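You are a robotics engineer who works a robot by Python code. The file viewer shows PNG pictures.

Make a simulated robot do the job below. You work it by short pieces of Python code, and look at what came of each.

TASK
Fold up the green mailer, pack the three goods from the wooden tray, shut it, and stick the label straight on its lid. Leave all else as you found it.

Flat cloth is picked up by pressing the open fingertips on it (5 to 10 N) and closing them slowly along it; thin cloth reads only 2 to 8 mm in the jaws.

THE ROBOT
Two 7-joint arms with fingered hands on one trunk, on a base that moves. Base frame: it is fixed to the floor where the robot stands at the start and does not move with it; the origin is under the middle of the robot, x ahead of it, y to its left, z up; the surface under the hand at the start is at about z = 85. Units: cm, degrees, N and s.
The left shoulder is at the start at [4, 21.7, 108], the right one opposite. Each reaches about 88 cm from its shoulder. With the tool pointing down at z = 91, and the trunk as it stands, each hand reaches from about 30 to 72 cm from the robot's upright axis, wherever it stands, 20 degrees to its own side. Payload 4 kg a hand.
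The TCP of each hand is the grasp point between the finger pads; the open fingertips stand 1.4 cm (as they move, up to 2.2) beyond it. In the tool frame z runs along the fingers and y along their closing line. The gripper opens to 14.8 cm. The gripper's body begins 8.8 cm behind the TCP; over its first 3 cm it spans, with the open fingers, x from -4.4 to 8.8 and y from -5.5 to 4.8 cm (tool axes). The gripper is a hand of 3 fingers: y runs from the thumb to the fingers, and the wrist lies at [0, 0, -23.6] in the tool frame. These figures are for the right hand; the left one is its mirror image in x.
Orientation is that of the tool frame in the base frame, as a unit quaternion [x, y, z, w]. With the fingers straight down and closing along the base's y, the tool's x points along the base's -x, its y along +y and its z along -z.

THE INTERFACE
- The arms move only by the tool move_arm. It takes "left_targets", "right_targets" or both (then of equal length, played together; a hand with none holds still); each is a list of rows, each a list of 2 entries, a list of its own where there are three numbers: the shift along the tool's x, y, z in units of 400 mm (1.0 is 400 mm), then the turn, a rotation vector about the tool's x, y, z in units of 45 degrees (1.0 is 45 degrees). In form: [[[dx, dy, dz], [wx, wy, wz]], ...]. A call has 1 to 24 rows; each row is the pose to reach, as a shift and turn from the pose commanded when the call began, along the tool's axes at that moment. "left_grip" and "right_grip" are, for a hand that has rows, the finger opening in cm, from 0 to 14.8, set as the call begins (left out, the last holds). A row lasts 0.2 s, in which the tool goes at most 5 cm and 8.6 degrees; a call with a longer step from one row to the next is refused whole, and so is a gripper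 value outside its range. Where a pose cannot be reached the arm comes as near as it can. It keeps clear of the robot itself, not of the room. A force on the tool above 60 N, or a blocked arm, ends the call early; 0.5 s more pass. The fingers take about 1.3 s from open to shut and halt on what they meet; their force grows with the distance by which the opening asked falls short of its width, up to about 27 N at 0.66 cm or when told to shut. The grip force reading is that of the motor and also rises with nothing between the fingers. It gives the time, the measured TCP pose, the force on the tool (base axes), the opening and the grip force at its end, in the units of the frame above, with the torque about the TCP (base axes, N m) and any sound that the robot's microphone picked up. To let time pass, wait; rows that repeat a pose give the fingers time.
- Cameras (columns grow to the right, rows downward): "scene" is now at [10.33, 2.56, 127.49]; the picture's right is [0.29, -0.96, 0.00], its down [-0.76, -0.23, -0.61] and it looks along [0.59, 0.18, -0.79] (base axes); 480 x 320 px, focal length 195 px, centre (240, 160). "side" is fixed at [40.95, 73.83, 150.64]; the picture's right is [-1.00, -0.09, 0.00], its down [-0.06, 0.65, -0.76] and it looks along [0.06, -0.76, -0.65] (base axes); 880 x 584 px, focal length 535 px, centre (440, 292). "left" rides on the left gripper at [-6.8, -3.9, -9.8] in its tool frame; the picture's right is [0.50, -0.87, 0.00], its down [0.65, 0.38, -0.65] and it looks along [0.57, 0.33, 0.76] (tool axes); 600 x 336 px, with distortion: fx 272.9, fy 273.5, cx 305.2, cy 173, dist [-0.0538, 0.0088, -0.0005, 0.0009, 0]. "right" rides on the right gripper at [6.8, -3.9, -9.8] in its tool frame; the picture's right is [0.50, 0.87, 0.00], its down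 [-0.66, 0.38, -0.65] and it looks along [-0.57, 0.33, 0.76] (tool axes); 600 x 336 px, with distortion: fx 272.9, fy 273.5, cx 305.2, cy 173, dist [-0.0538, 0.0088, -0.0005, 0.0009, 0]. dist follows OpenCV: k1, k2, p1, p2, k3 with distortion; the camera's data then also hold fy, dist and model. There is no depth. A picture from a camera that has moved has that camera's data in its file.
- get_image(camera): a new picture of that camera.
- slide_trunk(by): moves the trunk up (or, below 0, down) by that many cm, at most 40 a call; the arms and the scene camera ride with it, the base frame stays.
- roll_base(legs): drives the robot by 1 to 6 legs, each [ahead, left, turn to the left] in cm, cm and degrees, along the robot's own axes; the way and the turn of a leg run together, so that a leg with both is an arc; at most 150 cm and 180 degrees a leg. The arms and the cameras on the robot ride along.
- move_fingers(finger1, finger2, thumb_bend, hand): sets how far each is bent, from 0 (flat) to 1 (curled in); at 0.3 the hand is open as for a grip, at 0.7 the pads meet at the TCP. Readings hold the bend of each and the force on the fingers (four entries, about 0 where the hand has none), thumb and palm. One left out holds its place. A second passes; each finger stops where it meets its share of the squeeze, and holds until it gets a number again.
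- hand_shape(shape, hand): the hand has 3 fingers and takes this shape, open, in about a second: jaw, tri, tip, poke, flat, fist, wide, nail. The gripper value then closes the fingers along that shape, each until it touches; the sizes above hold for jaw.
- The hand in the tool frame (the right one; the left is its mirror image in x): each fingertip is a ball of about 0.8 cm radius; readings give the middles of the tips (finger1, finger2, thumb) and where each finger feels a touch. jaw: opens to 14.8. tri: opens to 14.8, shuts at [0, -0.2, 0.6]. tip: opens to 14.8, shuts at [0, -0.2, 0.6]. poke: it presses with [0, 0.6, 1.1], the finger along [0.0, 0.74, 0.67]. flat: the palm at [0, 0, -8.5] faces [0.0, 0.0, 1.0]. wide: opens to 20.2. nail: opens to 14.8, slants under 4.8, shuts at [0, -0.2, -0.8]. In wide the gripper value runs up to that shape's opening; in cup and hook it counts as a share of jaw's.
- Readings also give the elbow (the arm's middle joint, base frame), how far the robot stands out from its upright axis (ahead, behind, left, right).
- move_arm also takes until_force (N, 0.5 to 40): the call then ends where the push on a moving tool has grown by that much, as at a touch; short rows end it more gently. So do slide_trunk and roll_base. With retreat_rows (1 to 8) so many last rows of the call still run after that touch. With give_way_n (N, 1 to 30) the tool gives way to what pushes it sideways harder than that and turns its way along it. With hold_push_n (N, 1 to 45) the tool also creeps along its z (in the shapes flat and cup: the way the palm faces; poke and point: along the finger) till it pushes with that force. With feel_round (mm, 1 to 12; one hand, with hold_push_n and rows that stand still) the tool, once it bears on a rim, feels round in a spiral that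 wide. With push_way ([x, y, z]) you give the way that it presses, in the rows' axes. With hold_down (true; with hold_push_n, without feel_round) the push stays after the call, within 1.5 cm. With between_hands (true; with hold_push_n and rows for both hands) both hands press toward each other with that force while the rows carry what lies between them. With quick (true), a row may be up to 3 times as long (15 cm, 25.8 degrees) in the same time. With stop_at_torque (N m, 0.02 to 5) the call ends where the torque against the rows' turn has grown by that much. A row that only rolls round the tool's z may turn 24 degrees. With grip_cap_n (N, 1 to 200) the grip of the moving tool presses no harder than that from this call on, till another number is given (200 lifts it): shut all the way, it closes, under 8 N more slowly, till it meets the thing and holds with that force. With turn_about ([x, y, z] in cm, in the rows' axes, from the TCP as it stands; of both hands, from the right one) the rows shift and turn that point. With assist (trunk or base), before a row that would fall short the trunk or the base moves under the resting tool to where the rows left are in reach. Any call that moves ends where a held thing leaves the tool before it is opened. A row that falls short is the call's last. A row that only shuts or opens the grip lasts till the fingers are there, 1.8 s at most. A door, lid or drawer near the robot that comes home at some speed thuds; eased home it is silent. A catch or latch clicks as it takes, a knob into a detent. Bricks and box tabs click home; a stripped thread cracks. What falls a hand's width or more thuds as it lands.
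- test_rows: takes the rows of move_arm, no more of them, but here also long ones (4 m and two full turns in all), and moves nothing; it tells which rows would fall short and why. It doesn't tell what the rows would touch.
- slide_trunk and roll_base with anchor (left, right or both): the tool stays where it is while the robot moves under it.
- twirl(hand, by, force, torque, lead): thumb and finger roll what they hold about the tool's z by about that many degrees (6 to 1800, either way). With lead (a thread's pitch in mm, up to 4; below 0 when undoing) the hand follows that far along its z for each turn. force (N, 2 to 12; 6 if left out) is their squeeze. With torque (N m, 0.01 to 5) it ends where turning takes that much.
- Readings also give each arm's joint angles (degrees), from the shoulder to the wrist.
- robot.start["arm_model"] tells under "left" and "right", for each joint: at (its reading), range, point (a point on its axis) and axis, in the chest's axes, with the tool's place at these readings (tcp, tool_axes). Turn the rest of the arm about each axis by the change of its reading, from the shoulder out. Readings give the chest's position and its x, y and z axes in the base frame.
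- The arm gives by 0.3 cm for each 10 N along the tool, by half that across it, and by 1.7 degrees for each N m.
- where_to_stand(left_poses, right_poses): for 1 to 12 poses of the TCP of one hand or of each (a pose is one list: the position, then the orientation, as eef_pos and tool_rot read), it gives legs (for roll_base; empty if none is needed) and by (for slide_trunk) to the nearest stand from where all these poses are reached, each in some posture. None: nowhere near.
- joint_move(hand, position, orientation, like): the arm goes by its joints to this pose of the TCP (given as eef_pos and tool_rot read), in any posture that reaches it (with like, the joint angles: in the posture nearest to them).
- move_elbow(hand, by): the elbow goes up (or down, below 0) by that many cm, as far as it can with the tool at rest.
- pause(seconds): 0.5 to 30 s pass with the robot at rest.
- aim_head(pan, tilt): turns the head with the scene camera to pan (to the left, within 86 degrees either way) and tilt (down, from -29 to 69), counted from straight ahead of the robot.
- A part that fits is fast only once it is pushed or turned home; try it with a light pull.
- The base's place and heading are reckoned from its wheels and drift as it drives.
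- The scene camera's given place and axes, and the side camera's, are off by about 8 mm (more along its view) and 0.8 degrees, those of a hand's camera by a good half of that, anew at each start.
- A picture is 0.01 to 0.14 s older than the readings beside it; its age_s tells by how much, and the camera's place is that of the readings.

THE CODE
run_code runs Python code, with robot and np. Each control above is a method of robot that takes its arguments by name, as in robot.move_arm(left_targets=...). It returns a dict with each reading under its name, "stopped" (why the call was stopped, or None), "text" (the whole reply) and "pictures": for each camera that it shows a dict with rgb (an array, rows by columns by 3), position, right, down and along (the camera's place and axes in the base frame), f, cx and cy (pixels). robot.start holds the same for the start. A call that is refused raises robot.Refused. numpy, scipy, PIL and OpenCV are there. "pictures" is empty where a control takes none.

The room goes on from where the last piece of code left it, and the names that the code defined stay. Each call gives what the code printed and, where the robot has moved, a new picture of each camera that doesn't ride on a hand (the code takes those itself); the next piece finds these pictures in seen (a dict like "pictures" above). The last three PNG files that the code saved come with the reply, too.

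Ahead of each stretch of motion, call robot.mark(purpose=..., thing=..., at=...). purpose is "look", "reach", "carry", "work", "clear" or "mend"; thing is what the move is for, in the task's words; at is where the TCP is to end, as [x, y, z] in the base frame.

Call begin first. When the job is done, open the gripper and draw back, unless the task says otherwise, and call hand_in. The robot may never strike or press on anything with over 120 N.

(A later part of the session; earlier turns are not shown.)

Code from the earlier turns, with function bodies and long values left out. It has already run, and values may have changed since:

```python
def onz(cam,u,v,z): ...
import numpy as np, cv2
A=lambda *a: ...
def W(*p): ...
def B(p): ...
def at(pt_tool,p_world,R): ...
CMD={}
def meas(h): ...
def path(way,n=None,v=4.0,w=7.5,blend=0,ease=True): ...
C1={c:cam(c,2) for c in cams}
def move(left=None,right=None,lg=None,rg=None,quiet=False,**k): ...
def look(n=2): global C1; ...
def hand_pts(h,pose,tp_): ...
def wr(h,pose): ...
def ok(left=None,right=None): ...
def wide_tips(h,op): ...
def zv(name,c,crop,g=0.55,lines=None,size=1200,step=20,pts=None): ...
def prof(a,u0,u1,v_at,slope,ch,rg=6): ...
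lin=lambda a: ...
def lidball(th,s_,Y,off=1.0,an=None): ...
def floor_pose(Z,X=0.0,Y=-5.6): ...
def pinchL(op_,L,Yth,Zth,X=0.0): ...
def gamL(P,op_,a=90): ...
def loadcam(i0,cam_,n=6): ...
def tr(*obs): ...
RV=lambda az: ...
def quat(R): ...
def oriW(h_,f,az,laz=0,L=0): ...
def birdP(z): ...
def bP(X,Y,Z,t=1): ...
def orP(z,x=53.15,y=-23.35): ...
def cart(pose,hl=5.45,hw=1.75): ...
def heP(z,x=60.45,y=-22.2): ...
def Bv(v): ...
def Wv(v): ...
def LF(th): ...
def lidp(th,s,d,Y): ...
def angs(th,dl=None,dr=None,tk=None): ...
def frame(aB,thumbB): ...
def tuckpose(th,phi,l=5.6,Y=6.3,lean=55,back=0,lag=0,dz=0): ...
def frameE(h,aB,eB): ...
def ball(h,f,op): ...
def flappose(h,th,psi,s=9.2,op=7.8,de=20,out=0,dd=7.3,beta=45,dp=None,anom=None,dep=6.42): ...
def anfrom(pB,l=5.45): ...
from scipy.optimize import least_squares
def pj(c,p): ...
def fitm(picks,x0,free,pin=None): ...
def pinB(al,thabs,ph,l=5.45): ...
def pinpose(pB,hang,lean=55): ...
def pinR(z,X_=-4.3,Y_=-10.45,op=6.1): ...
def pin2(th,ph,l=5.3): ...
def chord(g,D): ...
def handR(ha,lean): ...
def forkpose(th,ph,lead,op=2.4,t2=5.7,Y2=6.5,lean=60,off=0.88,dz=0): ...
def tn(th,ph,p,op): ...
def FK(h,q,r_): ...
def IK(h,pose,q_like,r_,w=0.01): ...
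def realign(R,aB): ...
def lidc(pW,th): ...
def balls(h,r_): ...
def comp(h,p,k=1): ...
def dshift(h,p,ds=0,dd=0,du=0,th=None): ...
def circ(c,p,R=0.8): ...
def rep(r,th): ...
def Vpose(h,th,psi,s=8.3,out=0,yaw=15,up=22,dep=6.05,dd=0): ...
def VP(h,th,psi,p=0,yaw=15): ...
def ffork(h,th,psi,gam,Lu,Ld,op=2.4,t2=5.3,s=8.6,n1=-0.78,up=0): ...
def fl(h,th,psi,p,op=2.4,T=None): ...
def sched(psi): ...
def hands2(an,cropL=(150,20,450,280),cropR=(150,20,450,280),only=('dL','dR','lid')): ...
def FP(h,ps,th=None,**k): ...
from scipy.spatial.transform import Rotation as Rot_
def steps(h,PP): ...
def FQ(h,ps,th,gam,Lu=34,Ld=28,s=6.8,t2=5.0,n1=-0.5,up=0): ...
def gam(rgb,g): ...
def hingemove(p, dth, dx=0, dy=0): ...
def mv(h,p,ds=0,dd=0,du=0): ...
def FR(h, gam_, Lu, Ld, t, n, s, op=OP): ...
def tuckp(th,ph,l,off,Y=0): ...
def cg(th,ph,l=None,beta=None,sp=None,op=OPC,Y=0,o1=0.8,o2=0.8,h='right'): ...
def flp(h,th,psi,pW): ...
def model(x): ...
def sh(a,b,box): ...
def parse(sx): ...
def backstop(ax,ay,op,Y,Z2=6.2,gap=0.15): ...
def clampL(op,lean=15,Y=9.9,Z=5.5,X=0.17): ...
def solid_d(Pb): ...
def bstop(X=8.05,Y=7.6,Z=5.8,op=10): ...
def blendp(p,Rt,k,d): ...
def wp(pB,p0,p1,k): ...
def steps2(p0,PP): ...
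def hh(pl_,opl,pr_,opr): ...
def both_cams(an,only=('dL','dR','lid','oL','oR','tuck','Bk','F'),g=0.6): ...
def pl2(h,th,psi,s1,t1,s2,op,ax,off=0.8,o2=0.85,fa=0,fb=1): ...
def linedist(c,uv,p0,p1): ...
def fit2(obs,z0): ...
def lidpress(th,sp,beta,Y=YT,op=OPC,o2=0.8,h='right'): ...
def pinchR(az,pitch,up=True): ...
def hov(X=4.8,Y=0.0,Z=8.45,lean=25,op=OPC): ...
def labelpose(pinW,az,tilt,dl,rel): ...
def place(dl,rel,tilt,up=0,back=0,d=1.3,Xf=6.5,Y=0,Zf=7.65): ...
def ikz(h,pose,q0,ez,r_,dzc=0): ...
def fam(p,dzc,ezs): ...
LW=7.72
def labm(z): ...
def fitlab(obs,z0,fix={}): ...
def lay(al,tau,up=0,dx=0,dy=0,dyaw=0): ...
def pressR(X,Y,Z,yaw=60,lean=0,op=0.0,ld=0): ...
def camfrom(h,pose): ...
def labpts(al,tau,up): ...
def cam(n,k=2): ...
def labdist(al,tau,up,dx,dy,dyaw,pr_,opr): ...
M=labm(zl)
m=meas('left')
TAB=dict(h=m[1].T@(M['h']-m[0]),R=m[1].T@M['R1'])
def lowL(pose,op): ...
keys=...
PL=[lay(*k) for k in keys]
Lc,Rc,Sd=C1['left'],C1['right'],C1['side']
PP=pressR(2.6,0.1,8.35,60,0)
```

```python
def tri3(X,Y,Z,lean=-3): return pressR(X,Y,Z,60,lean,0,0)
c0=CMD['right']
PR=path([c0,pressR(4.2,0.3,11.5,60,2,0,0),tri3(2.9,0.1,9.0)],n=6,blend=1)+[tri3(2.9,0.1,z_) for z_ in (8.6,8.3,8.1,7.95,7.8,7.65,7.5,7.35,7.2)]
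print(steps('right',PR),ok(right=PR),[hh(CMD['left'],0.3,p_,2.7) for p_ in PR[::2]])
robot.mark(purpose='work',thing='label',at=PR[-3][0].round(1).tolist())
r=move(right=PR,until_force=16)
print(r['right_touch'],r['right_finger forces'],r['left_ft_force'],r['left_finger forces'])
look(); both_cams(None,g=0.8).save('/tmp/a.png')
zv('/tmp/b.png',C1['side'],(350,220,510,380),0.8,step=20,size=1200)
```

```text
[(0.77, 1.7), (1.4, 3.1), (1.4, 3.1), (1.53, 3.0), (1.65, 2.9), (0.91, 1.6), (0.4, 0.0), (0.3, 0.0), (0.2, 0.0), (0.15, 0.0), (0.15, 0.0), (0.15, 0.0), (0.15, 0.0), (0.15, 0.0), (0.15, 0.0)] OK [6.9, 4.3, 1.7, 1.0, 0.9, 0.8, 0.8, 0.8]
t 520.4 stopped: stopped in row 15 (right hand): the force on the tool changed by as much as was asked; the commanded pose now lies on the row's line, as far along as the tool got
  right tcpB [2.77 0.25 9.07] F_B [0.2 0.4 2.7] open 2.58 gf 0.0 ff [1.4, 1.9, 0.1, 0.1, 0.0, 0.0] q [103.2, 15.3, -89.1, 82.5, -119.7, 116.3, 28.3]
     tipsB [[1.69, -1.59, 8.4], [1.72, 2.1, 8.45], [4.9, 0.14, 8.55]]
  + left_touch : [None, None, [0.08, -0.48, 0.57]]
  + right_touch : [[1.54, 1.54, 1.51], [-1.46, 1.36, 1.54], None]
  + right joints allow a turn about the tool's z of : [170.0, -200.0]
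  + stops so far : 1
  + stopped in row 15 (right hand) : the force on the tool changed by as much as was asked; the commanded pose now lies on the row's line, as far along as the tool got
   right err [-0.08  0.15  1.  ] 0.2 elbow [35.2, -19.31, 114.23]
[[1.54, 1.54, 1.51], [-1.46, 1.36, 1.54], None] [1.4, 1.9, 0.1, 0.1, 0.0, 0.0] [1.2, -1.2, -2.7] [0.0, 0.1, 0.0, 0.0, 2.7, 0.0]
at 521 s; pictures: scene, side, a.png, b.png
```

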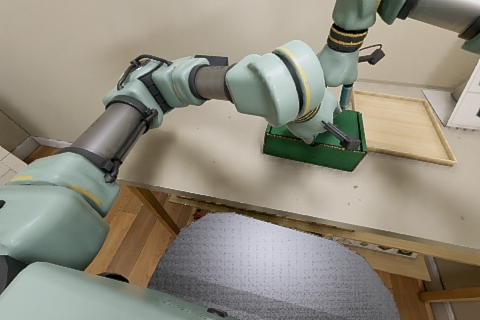

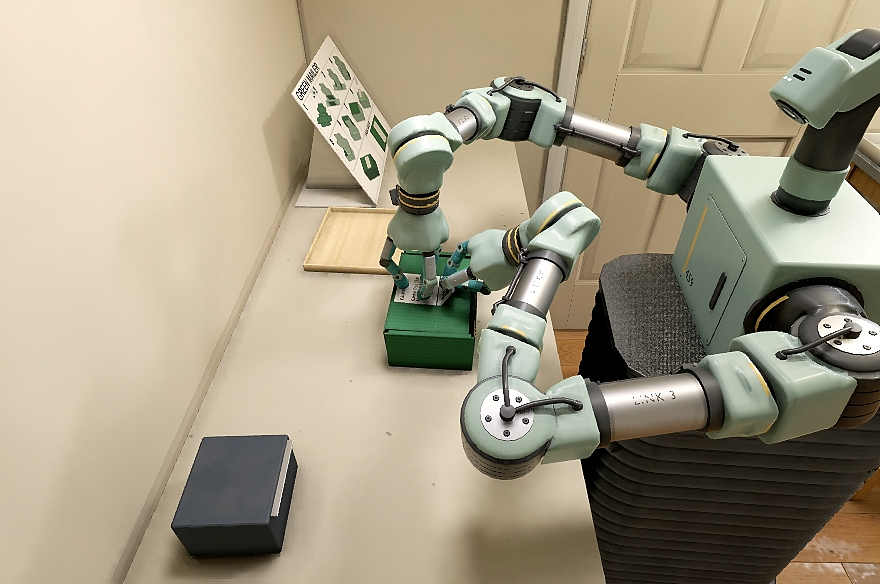

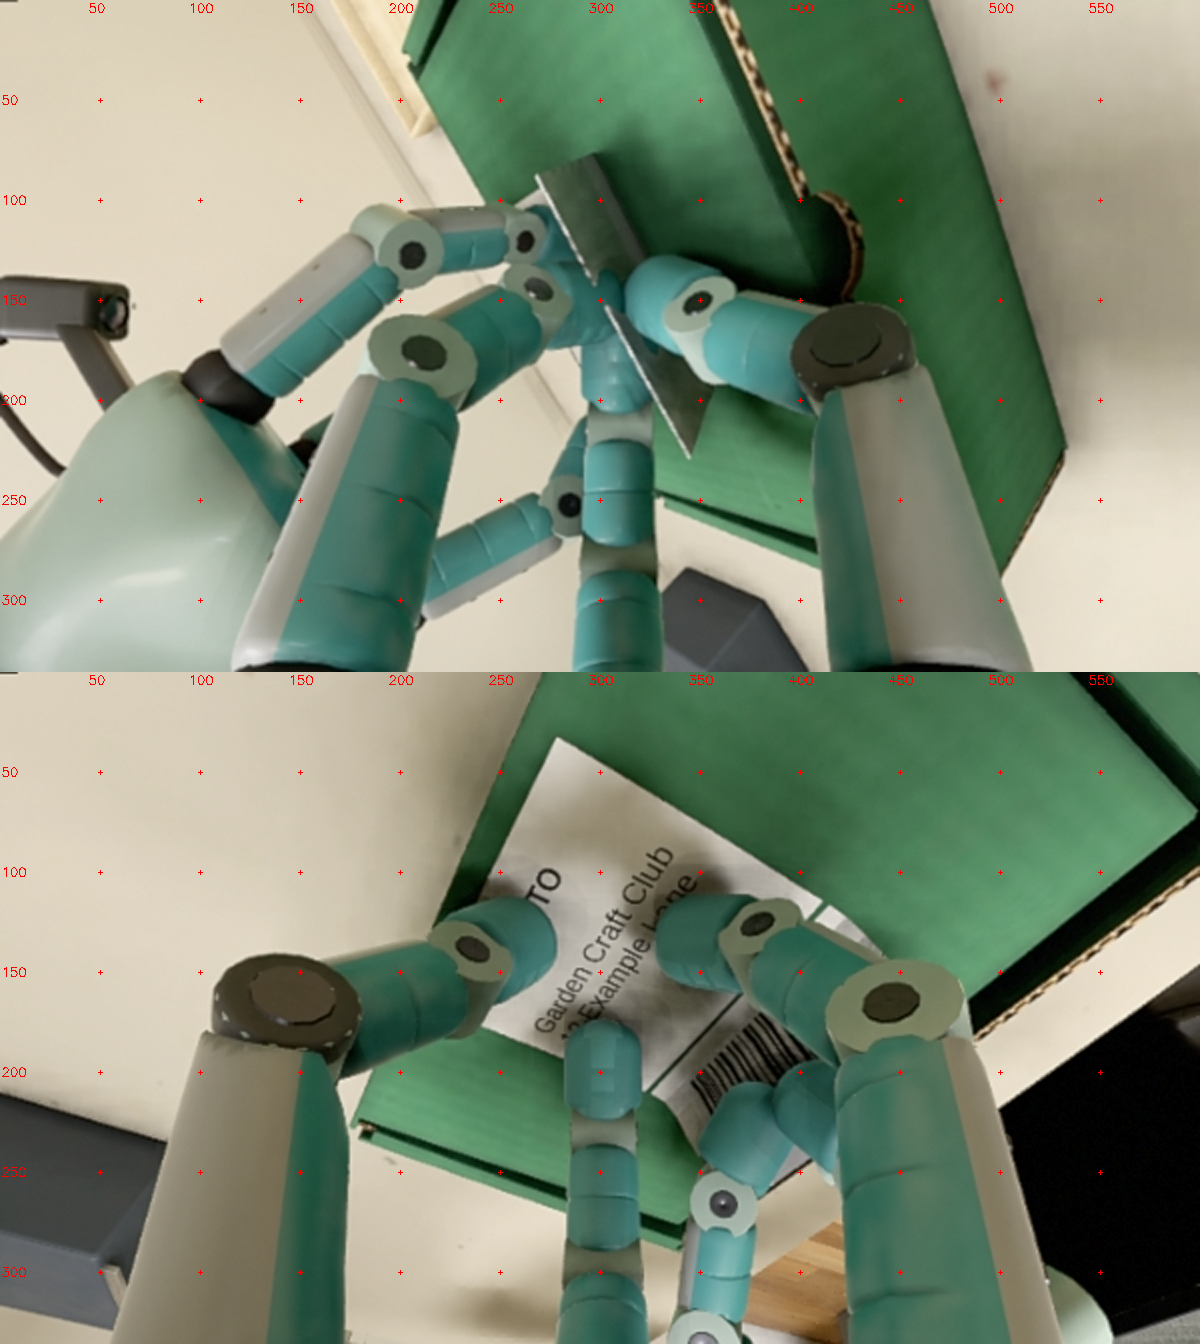

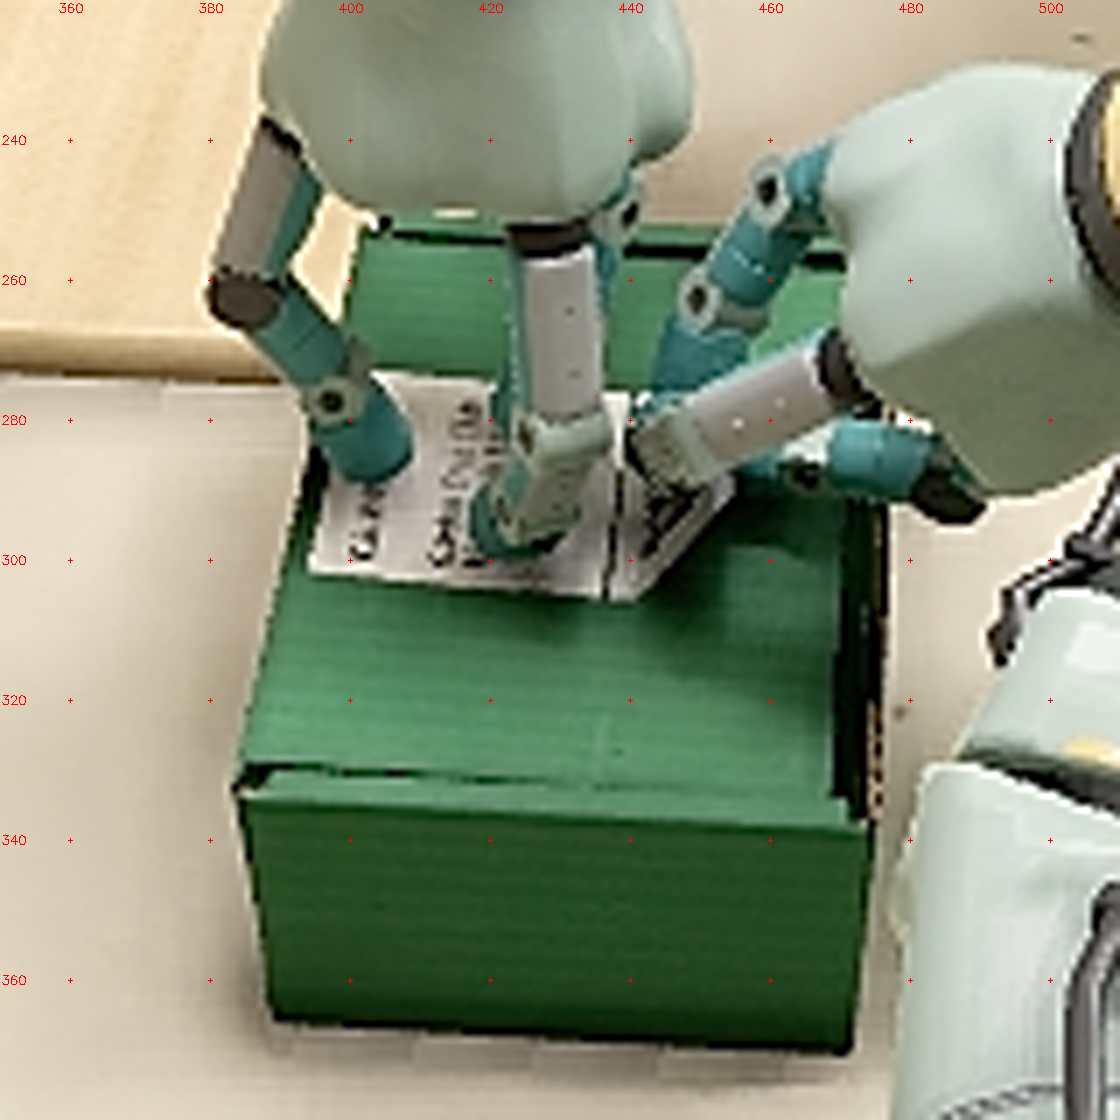

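```python
robot.mark(purpose='work',thing='label',at=(CMD['right'][0]-A(0,0,0.4)).round(1).tolist())
r=move(right=[CMD['right']]*3,hold_push_n=16,hold_down=True)
print(r['right_touch'],r['right_finger forces'],r['left_ft_force'],r['left_finger forces'],r['left_touch'])
look(); both_cams(None,g=0.8).save('/tmp/a.png')
```

```text
t 521.8 stopped: None
  right tcpB [2.73 0.26 8.95] F_B [-2.71 -0.88 14.4 ] open 2.77 gf 0.0 ff [8.2, 6.5, 0.0, 0.0, 0.0, 0.1] q [103.0, 15.3, -89.1, 82.3, -119.6, 116.1, 28.2]
     tipsB [[1.6, -1.72, 8.35], [1.83, 2.22, 8.28], [4.86, 0.16, 8.42]]
  + left_mean force : [1.71, 0.43, -2.71]
  + left_touch : [None, None, [-0.01, -0.57, 0.61]]
  + right_mean force : [-1.78, -0.22, 10.68]
  + right_still pressing with : 16
  + right_touch : [[1.5, 1.42, 1.52], [-1.46, 1.34, 1.51], None]
  + right joints allow a turn about the tool's z of : [170.0, -200.0]
  + stops so far : 1
   right err [-0.04  0.01 -0.12] 0.2 elbow [35.42, -19.24, 114.51]
[[1.5, 1.42, 1.52], [-1.46, 1.34, 1.51], None] [8.2, 6.5, 0.0, 0.0, 0.0, 0.1] [1.8, 0.3, -2.6] [0.1, 0.0, 0.0, 0.0, 2.8, 0.0] [None, None, [-0.01, -0.57, 0.61]]
at 522 s; pictures: scene, side, a.png
```

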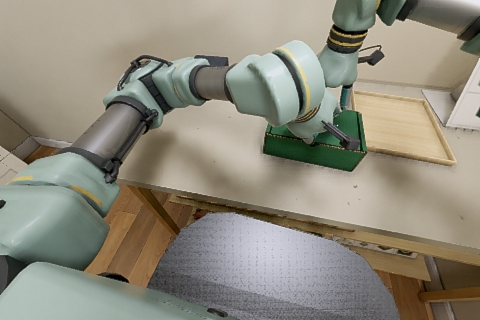

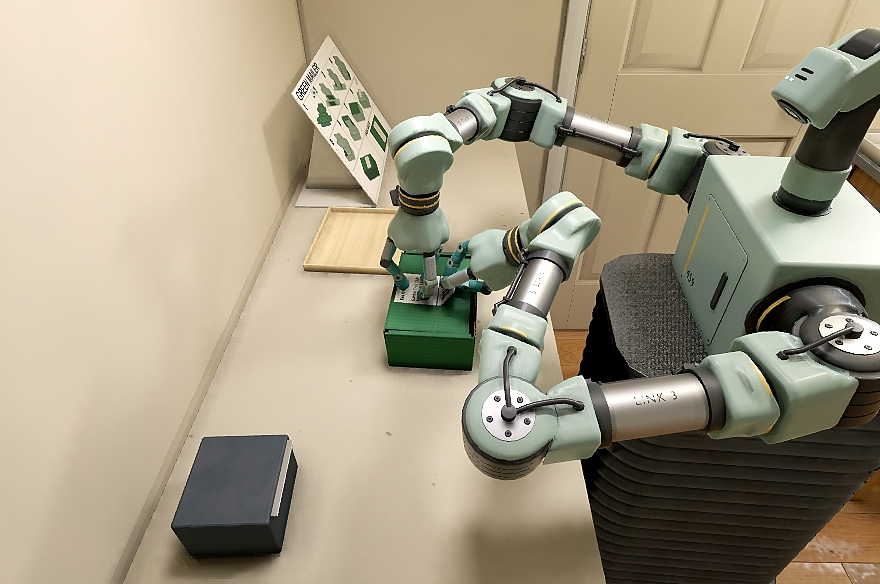

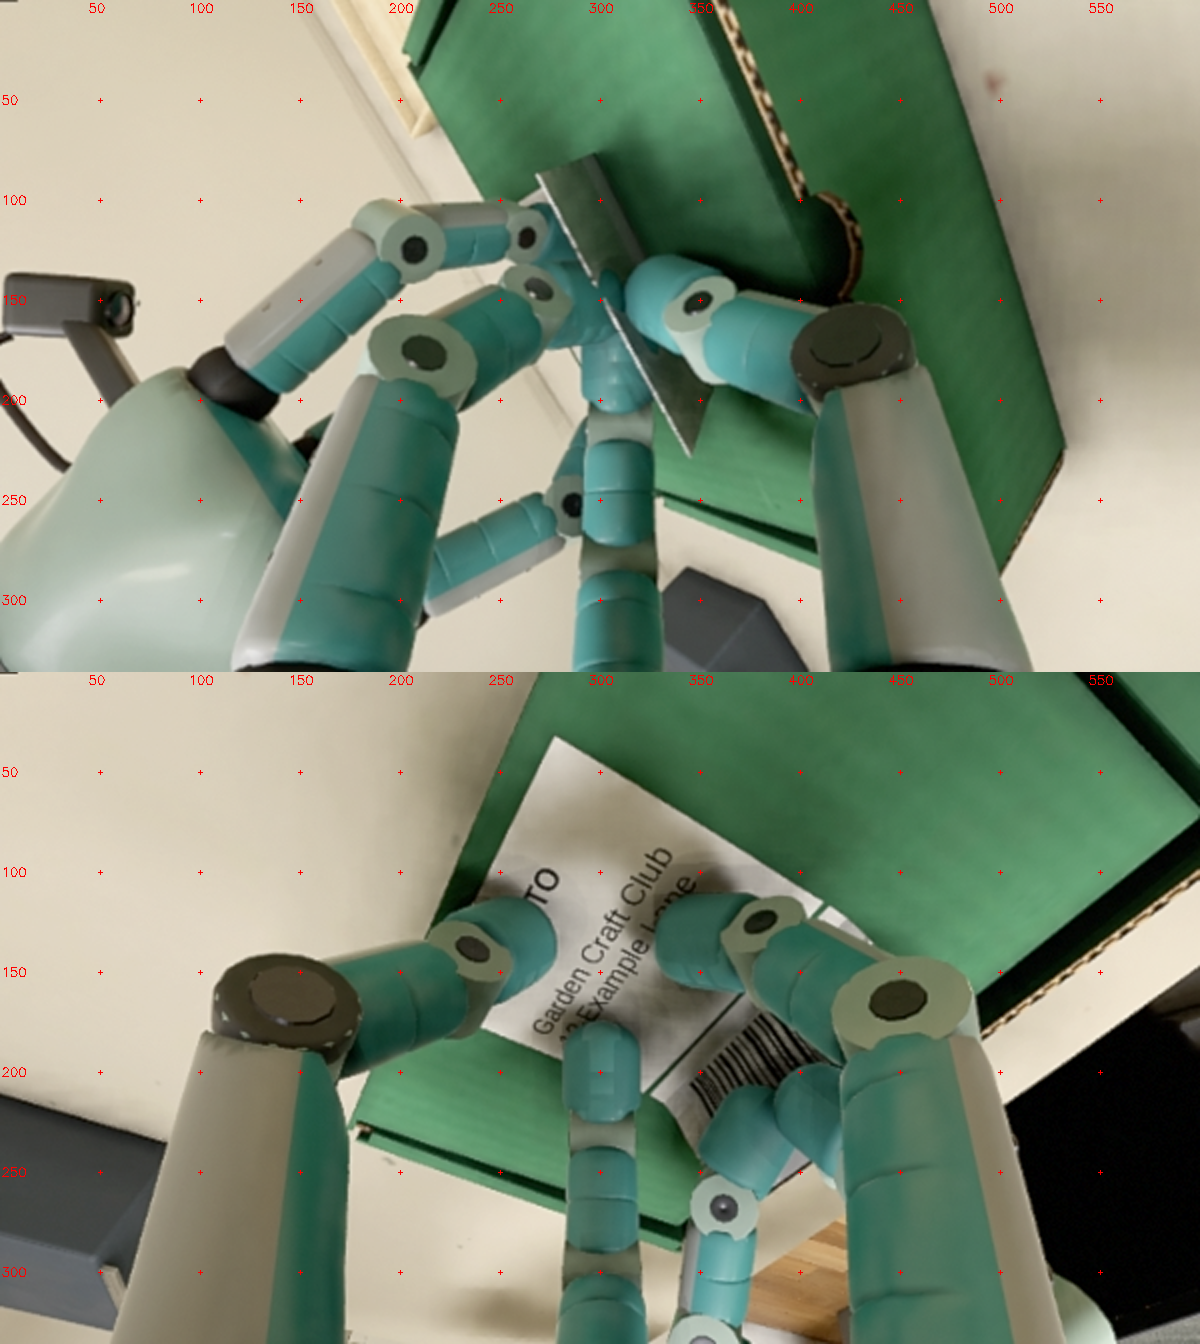

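```python
c0=CMD['left']
PL=[(c0[0]+Wv(A(-d_,0,0.04*d_)),c0[1]) for d_ in (0.15,0.4,0.7,1.0,1.3,1.6,1.9,2.2,2.5,2.8)]
print(ok(left=PL),[round(wr('left',p_),1) for p_ in PL[::3]],[lowL(p_,1.6) for p_ in PL[::3]],[hh(p_,1.6,CMD['right'],2.7) for p_ in PL[::3]])
robot.mark(purpose='clear',thing='label',at=PL[-1][0].round(1).tolist())
r=move(left=PL,lg=1.6,until_force=8)
print(r['right_touch'],r['right_finger forces'],r['right_ft_force'],r['left_ft_force'],r['left_finger forces'],r['left_touch'])
look(); both_cams(None,g=0.8).save('/tmp/a.png')
zv('/tmp/b.png',C1['side'],(350,220,510,380),0.8,step=20,size=1200)
```

```text
OK [np.float64(33.9), np.float64(33.2), np.float64(32.4), np.float64(31.7)] [(0.29, 'f2_dist', [-6.0, 0.6, 8.7]), (0.32, 'f2_dist', [-6.8, 0.6, 8.7]), (0.41, 'f2_dist', [-7.2, 0.5, 8.8]), (0.54, 'f2_dist', [-7.1, 0.3, 8.9])] [0.5, 1.4, 2.2, 3.0]
t 523.5 stopped: stopped in row 6 (left hand): the force on the tool changed by as much as was asked; the commanded pose now lies on the row's line, as far along as the tool got
  left tcpB [-3.77  0.29 10.31] F_B [ 2.2  -0.62 -0.8 ] open 1.71 gf 0.1 ff [0.0, 0.1, 0.0, 0.0, 0.7, 0.0] q [83.6, 17.1, -71.4, 130.8, 89.8, -121.6, 136.8]
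     tipsB [[-3.34, -0.78, 10.51], [-2.86, 1.04, 9.94], [-4.74, 0.13, 8.91]]
  + left_touch : [None, None, [-0.05, -0.88, 0.31]]
  + right_still pressing with : 16
  + right_touch : [[1.51, 1.21, 1.44], [-1.54, 1.43, 1.49], None]
  + left joints allow a turn about the tool's z of : [300.0, -30.0]
  + stops so far : 1
  + stopped in row 6 (left hand) : the force on the tool changed by as much as was asked; the commanded pose now lies on the row's line, as far along as the tool got
   left err [ 2.02 -0.07 -0.19] 0.5 elbow [36.37, 38.74, 103.07]
[[1.51, 1.21, 1.44], [-1.54, 1.43, 1.49], None] [6.6, 8.2, 0.1, 0.1, 0.0, 0.1] [-4.0, 1.3, 14.3] [2.2, -0.6, -0.8] [0.0, 0.1, 0.0, 0.0, 0.7, 0.0] [None, None, [-0.05, -0.88, 0.31]]
at 523 s; pictures: scene, side, a.png, b.png
```

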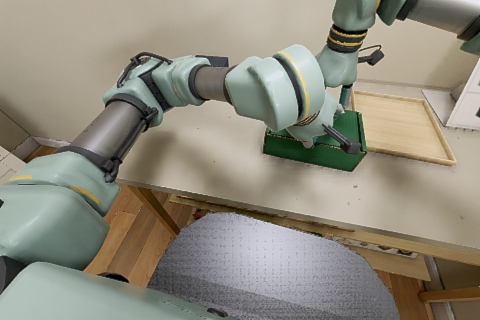

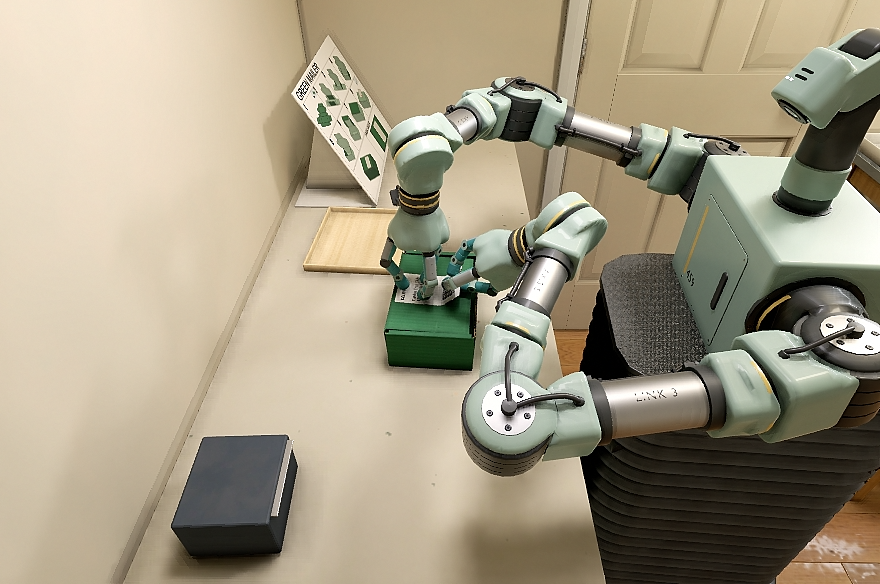

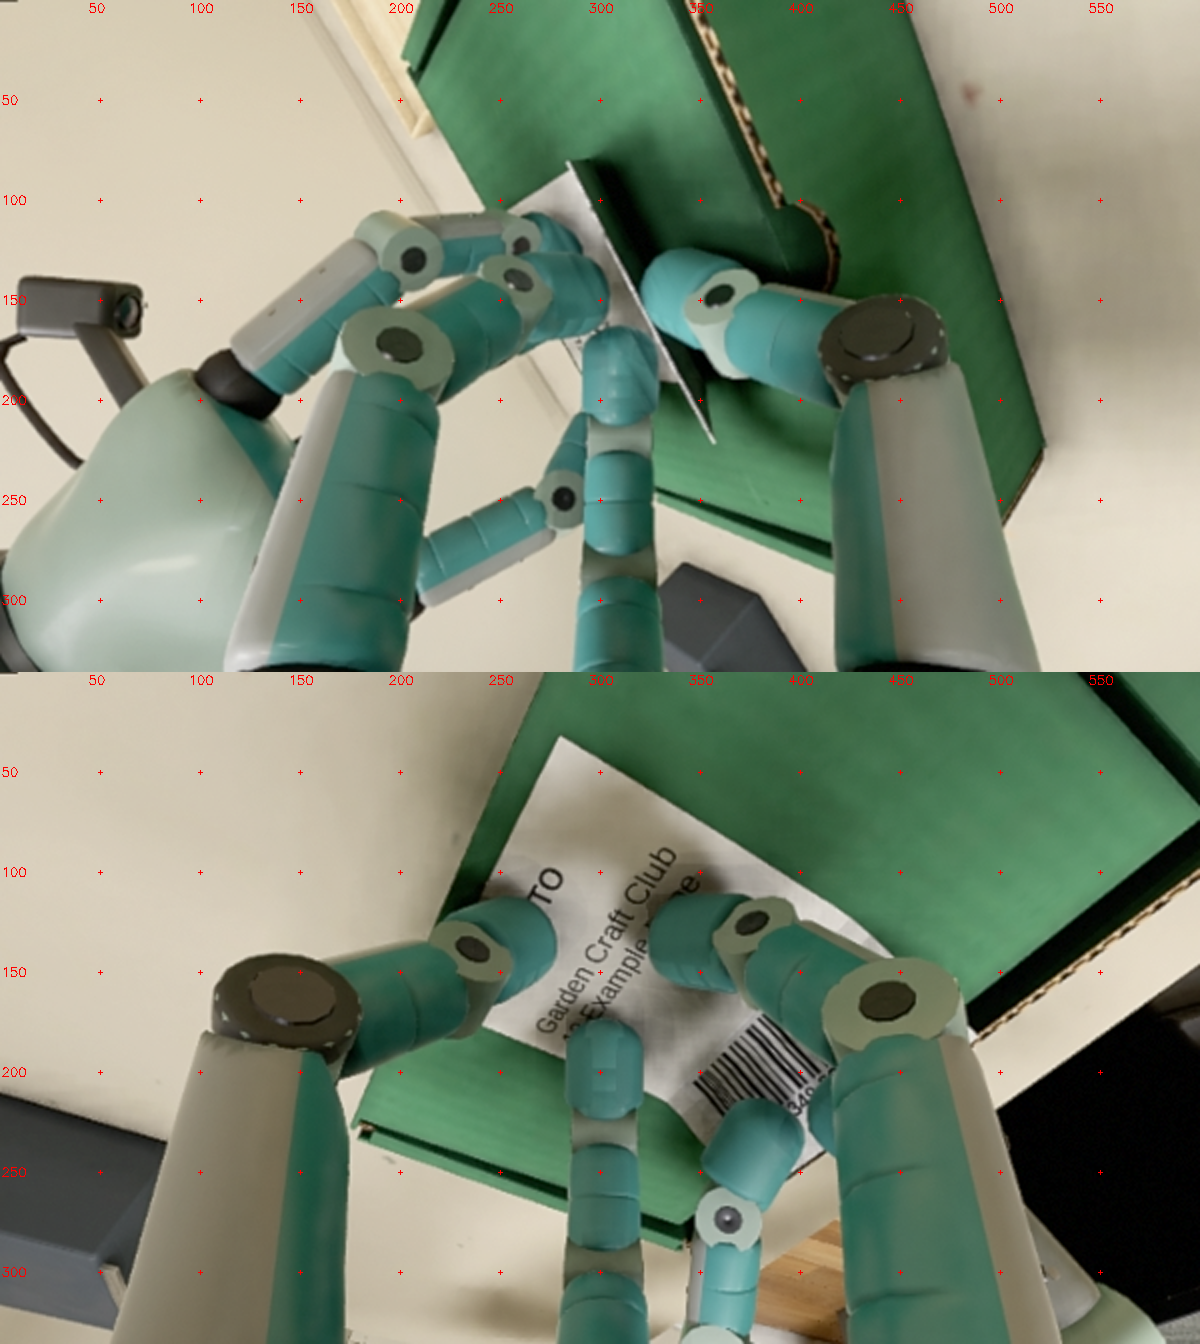

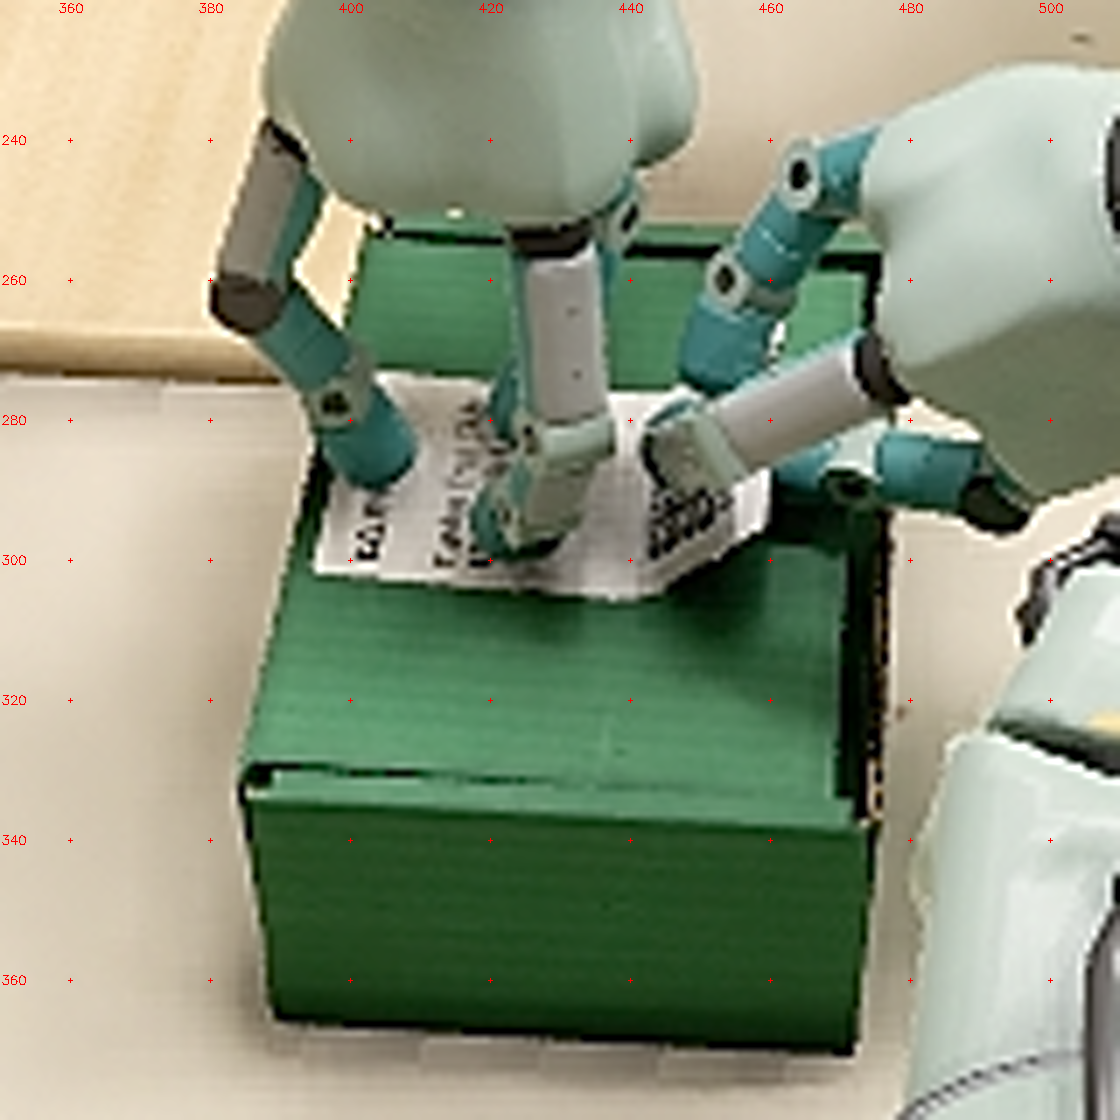

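```python
print(r['text'][:1500])
zv('/tmp/a.png',C1['left'],(260,60,420,240),0.7,step=20,size=1200)
Lc,Rc,Sd=C1['left'],C1['right'],C1['side']
zv('/tmp/b.png',C1['right'],(300,100,480,300),0.7,step=20,size=1200)
```

```text
t: 523.5
left_eef_pos: [43.78, 5.12, 95.31]
left_tool_rot: [0.689, 0.601, 0.144, 0.377]
left_ft_force: [2.2, -0.6, -0.8]
left_moment: [0.0, 0.0, 0.01]
left_opening: 1.71
left_gripper_force: 0.1
left_shape: wide
left_bend: [0.69, 0.69, 0.64]
left_finger forces: [0.0, 0.1, 0.0, 0.0, 0.7, 0.0]
left_fingertips: [[-0.95, 0.45, 0.52], [1.02, 0.4, 0.58], [-0.02, -1.67, 0.37]]
left_touch: [-, -, [-0.05, -0.88, 0.31]]
left_joint angles: [83.6, 17.1, -71.4, 130.8, 89.8, -121.6, 136.8]
left_elbow: [36.37, 38.74, 103.07]
right_eef_pos: [50.27, 5.19, 93.99]
right_tool_rot: [0.709, -0.705, 0.016, -0.019]
right_ft_force: [-4.0, 1.3, 14.3]
right_still pressing with: 16
right_moment: [0.07, 0.23, -0.04]
right_opening: 2.59
right_gripper_force: 0.0
right_shape: wide
right_bend: [0.63, 0.63, 0.63]
right_finger forces: [6.6, 8.2, 0.1, 0.1, 0.0, 0.1]
right_fingertips: [[1.74, 0.99, 0.55], [-1.88, 1.12, 0.57], [0.1, -2.1, 0.63]]
right_touch: [[1.51, 1.21, 1.44], [-1.54, 1.43, 1.49], -]
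right_joint angles: [103.0, 15.3, -89.1, 82.3, -119.6, 116.1, 28.2]
right_elbow: [35.42, -19.24, 114.51]
left joints allow a turn about the tool's z of: [300.0, -30.0]
trunk travel left (down, up): [-23.1, 27.5]
robot x, y, heading: [-3.53, 9.35, -0.5]
stands out: [60.1, 27.6, 37.0, 34.7]
chest position: [-3.36, 9.18, 106.11]
chest axes: [[1.0, -0.0031, -0.0033], [0.0031, 1.0, -0.0001], [0.0033, 0.0001, 1.0]]
head pan, tilt: [16.7, 52.0]
stops so far: 1
stopped in row 6 (left hand): the force on the tool changed by
at 523 s; pictures: a.png, b.png
```

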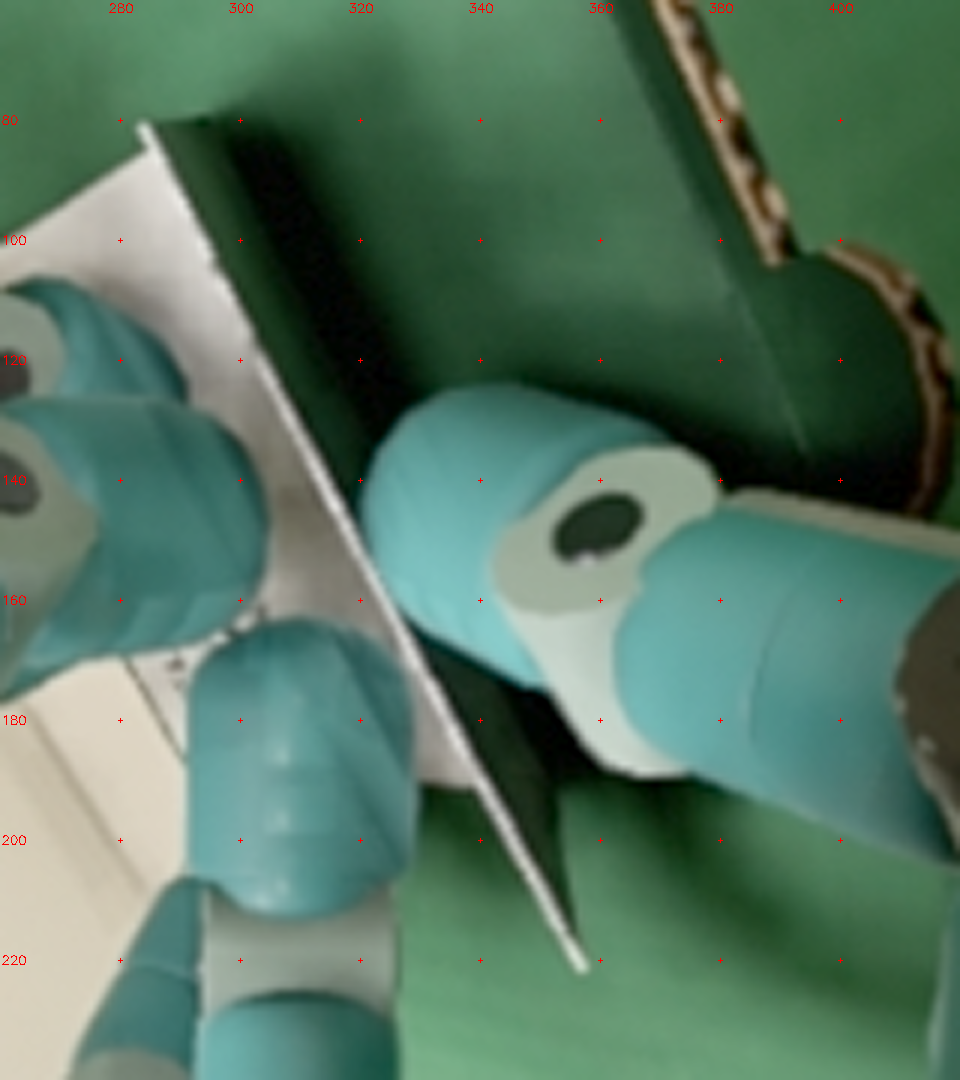

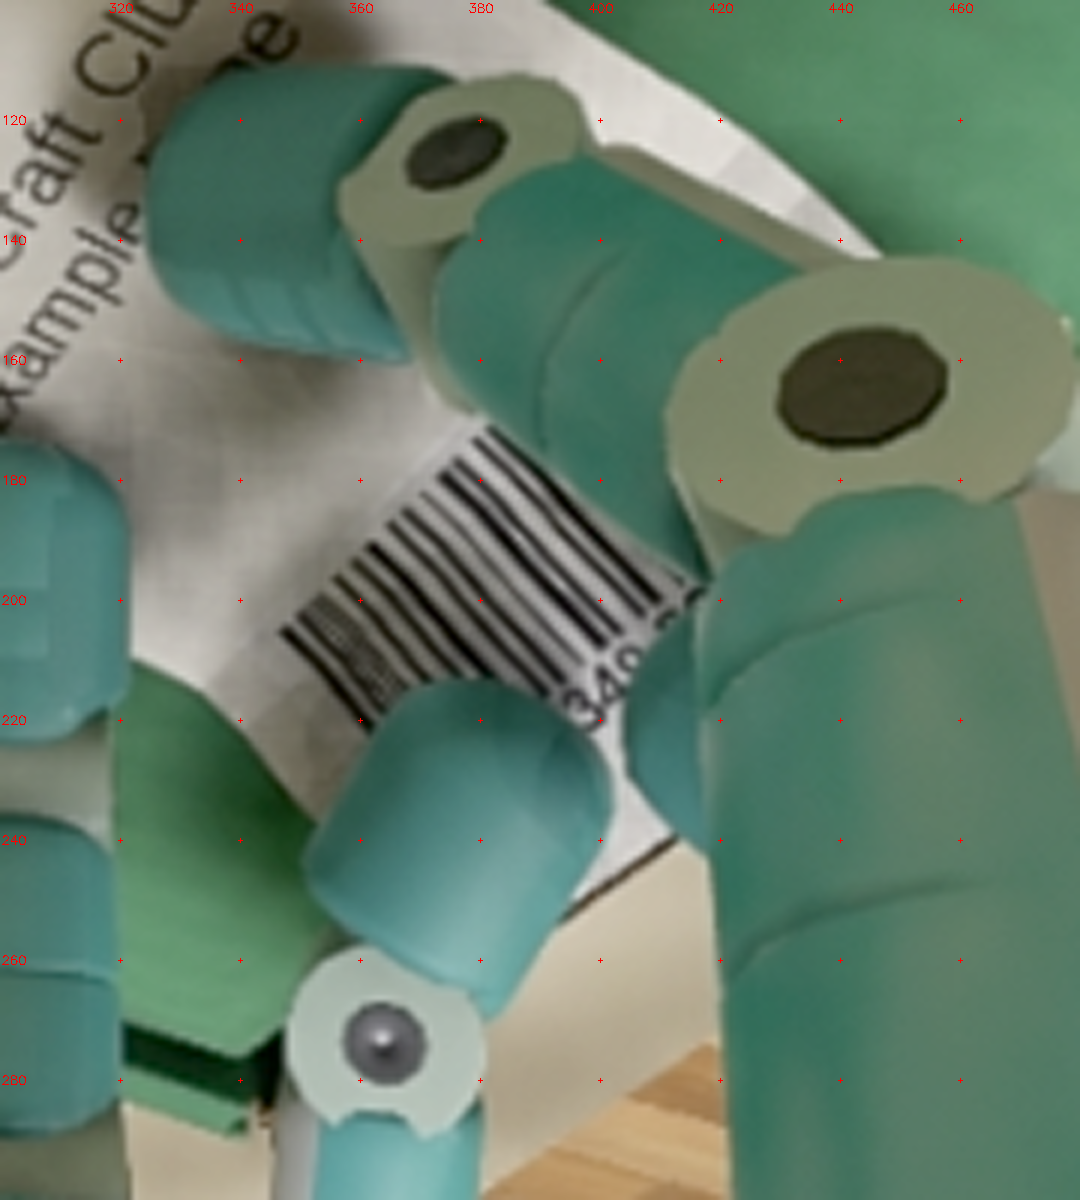

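```python
m=meas('left')
def nearedge(uvR,uvL,Lc):
    # near edge from the left camera: edge of length LW parallel to the box's Y
    def f(y):
        n=A(*y); w=Wv(A(0,LW/2,0)); return np.r_[pj(Lc,n-w)-uvR,pj(Lc,n+w)-uvL]
    s=least_squares(f,W(-4.5,0,9.8)); return s.x,s.fun.round(1)
n_,res=nearedge(A(283.5,80.5),A(357.3,222),Lc) if False else (None,None)
def ne(uvR,uvL,c_):
    f=lambda y: np.r_[pj(c_,y-Wv(A(0,LW/2,0)))-np.array(uvR),pj(c_,y+Wv(A(0,LW/2,0)))-np.array(uvL)]
    s=least_squares(f,W(-4.5,0,9.8)); return s.x,s.fun.round(1)
n_,res=ne((283.5,80.5),(357.3,222),Lc); print(B(n_).round(2),res,(m[1].T@(n_-m[0])).round(2))
print('touch',B(m[0]+m[1]@A(*r['left_touch'][2])).round(2),'ball',B(balls('left',r)[2]).round(2))
print([B(onz(Sd,u,v,z_)).round(2).tolist() for u,v,z_ in [(394.8,301.7,92.55),(443,305,92.2),(460,295,94.5),(474.5,337,92.45),(385,332,92.45)]])
print([B(onz(Rc,u,v,z_)).round(2).tolist() for u,v,z_ in [(280,32,92.55),(333,215,92.2),(422,120,92.2),(179,226,92.45),(271,0,92.55)]])
```

```text
[-4.19  0.17  9.82] [-0.1  0.1  0.1 -0.1] [-0.09 -0.64  0.1 ]
touch [-4.21  0.13  9.5 ] ball [-4.56  0.04  8.73]
[[6.18, 3.66, 7.55], [-1.77, 3.5, 7.2], [-4.52, 3.47, 9.5], [-7.13, 10.82, 7.45], [6.72, 10.74, 7.45]]
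[[6.25, -3.71, 7.55], [-1.51, 4.24, 7.2], [-1.35, -3.65, 7.2], [6.85, 10.66, 7.45], [7.02, -4.51, 7.55]]
at 523 s; pictures: none, as the robot has not moved
```

```python
c0=CMD['left']; tb=A(-0.02,-1.67,0.64); b0=c0[0]+c0[1]@tb
def pull(d_,a_,dz):
    return at(tb,b0+Wv(A(-d_,0,dz)),Rot_.from_rotvec(Wv(A(0,1,0))*np.radians(a_)).as_matrix()@c0[1])
PL=[pull(0.2*(i+1),1.6*(i+1),0.01*(i+1)) for i in range(10)]
print(steps('left',PL)[:2],ok(left=PL),[round(wr('left',p_),1) for p_ in PL[::3]],[lowL(p_,1.7) for p_ in PL[::3]],[hh(p_,1.7,CMD['right'],2.7) for p_ in PL[::3]])
robot.mark(purpose='clear',thing='label',at=PL[-1][0].round(1).tolist())
r=move(left=PL,until_force=10)
print(r['right_touch'],r['right_finger forces'],r['right_ft_force'],r['left_ft_force'],r['left_finger forces'],r['left_touch'])
look(); both_cams(None,g=0.8).save('/tmp/a.png')
zv('/tmp/b.png',C1['side'],(350,220,510,380),0.8,step=20,size=1200)
```

```text
[(0.16, 1.6), (0.16, 1.6)] OK [np.float64(33.6), np.float64(34.6), np.float64(35.6), np.float64(36.8)] [(0.22, 'f2_dist', [-6.8, 0.5, 8.6]), (0.4, 'f2_tip', [-5.4, 0.1, 8.8]), (0.43, 'f2_tip', [-6.0, 0.1, 8.8]), (0.46, 'f2_tip', [-6.6, 0.1, 8.9])] [1.3, 1.6, 2.0, 2.3]
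t 527.0 stopped: None
  left tcpB [-5.13  0.35 10.13] F_B [-0.6  0.5 -0.3] open 1.66 gf 0.1 ff [0.0, 0.0, 0.0, 0.0, 0.0, 0.1] q [87.0, 17.9, -68.3, 122.9, 105.8, -114.9, 133.1]
     tipsB [[-4.42, -1.08, 10.44], [-3.99, 1.34, 9.53], [-6.28, 0.11, 8.9]]
  + right_still pressing with : 16
  + right_touch : [[1.58, 1.25, 1.54], [-1.35, 1.39, 1.54], None]
  + left joints allow a turn about the tool's z of : [320.0, -40.0]
  + stops so far : 1
   left err [ 0.23  0.06 -0.  ] 0.4 elbow [35.97, 39.49, 105.64]
Traceback (most recent call last):
  File "code444", line 8, in <module>
    print(r['right_touch'],r['right_finger forces'],r['right_ft_force'],r['left_ft_force'],r['left_finger forces'],r['left_touch'])
                                                                                                                   ~^^^^^^^^^^^^^^
KeyError: 'left_touch'
at 527 s; pictures: scene, side
```

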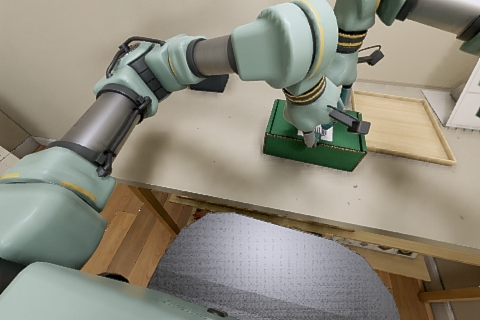

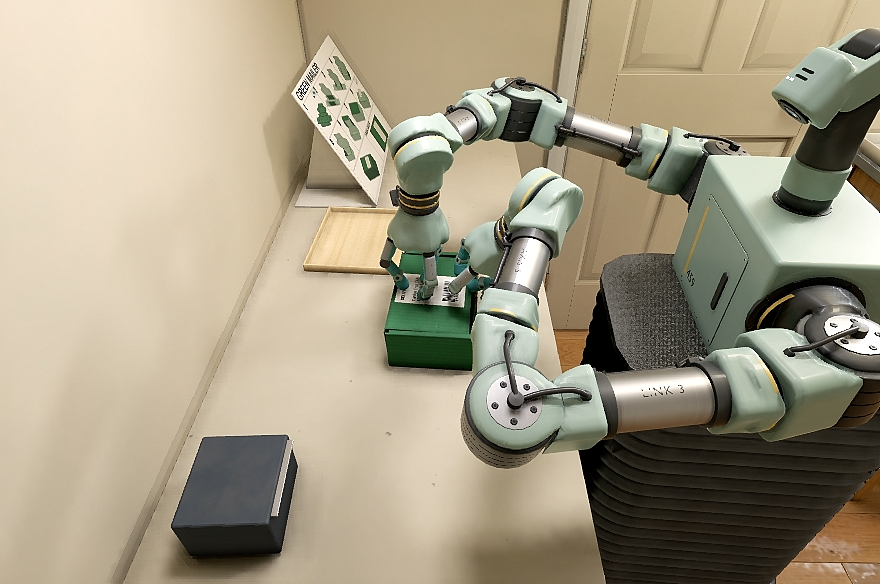

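```python
look(); both_cams(None,g=0.8).save('/tmp/a.png')
zv('/tmp/b.png',C1['side'],(350,220,510,380),0.8,step=20,size=1200)
print(r['right_finger forces'],r['right_ft_force'])
```

```text
[6.3, 9.1, 0.0, 0.0, 0.1, 0.0] [-1.4, 0.8, 15.7]
at 527 s; pictures: a.png, b.png
```

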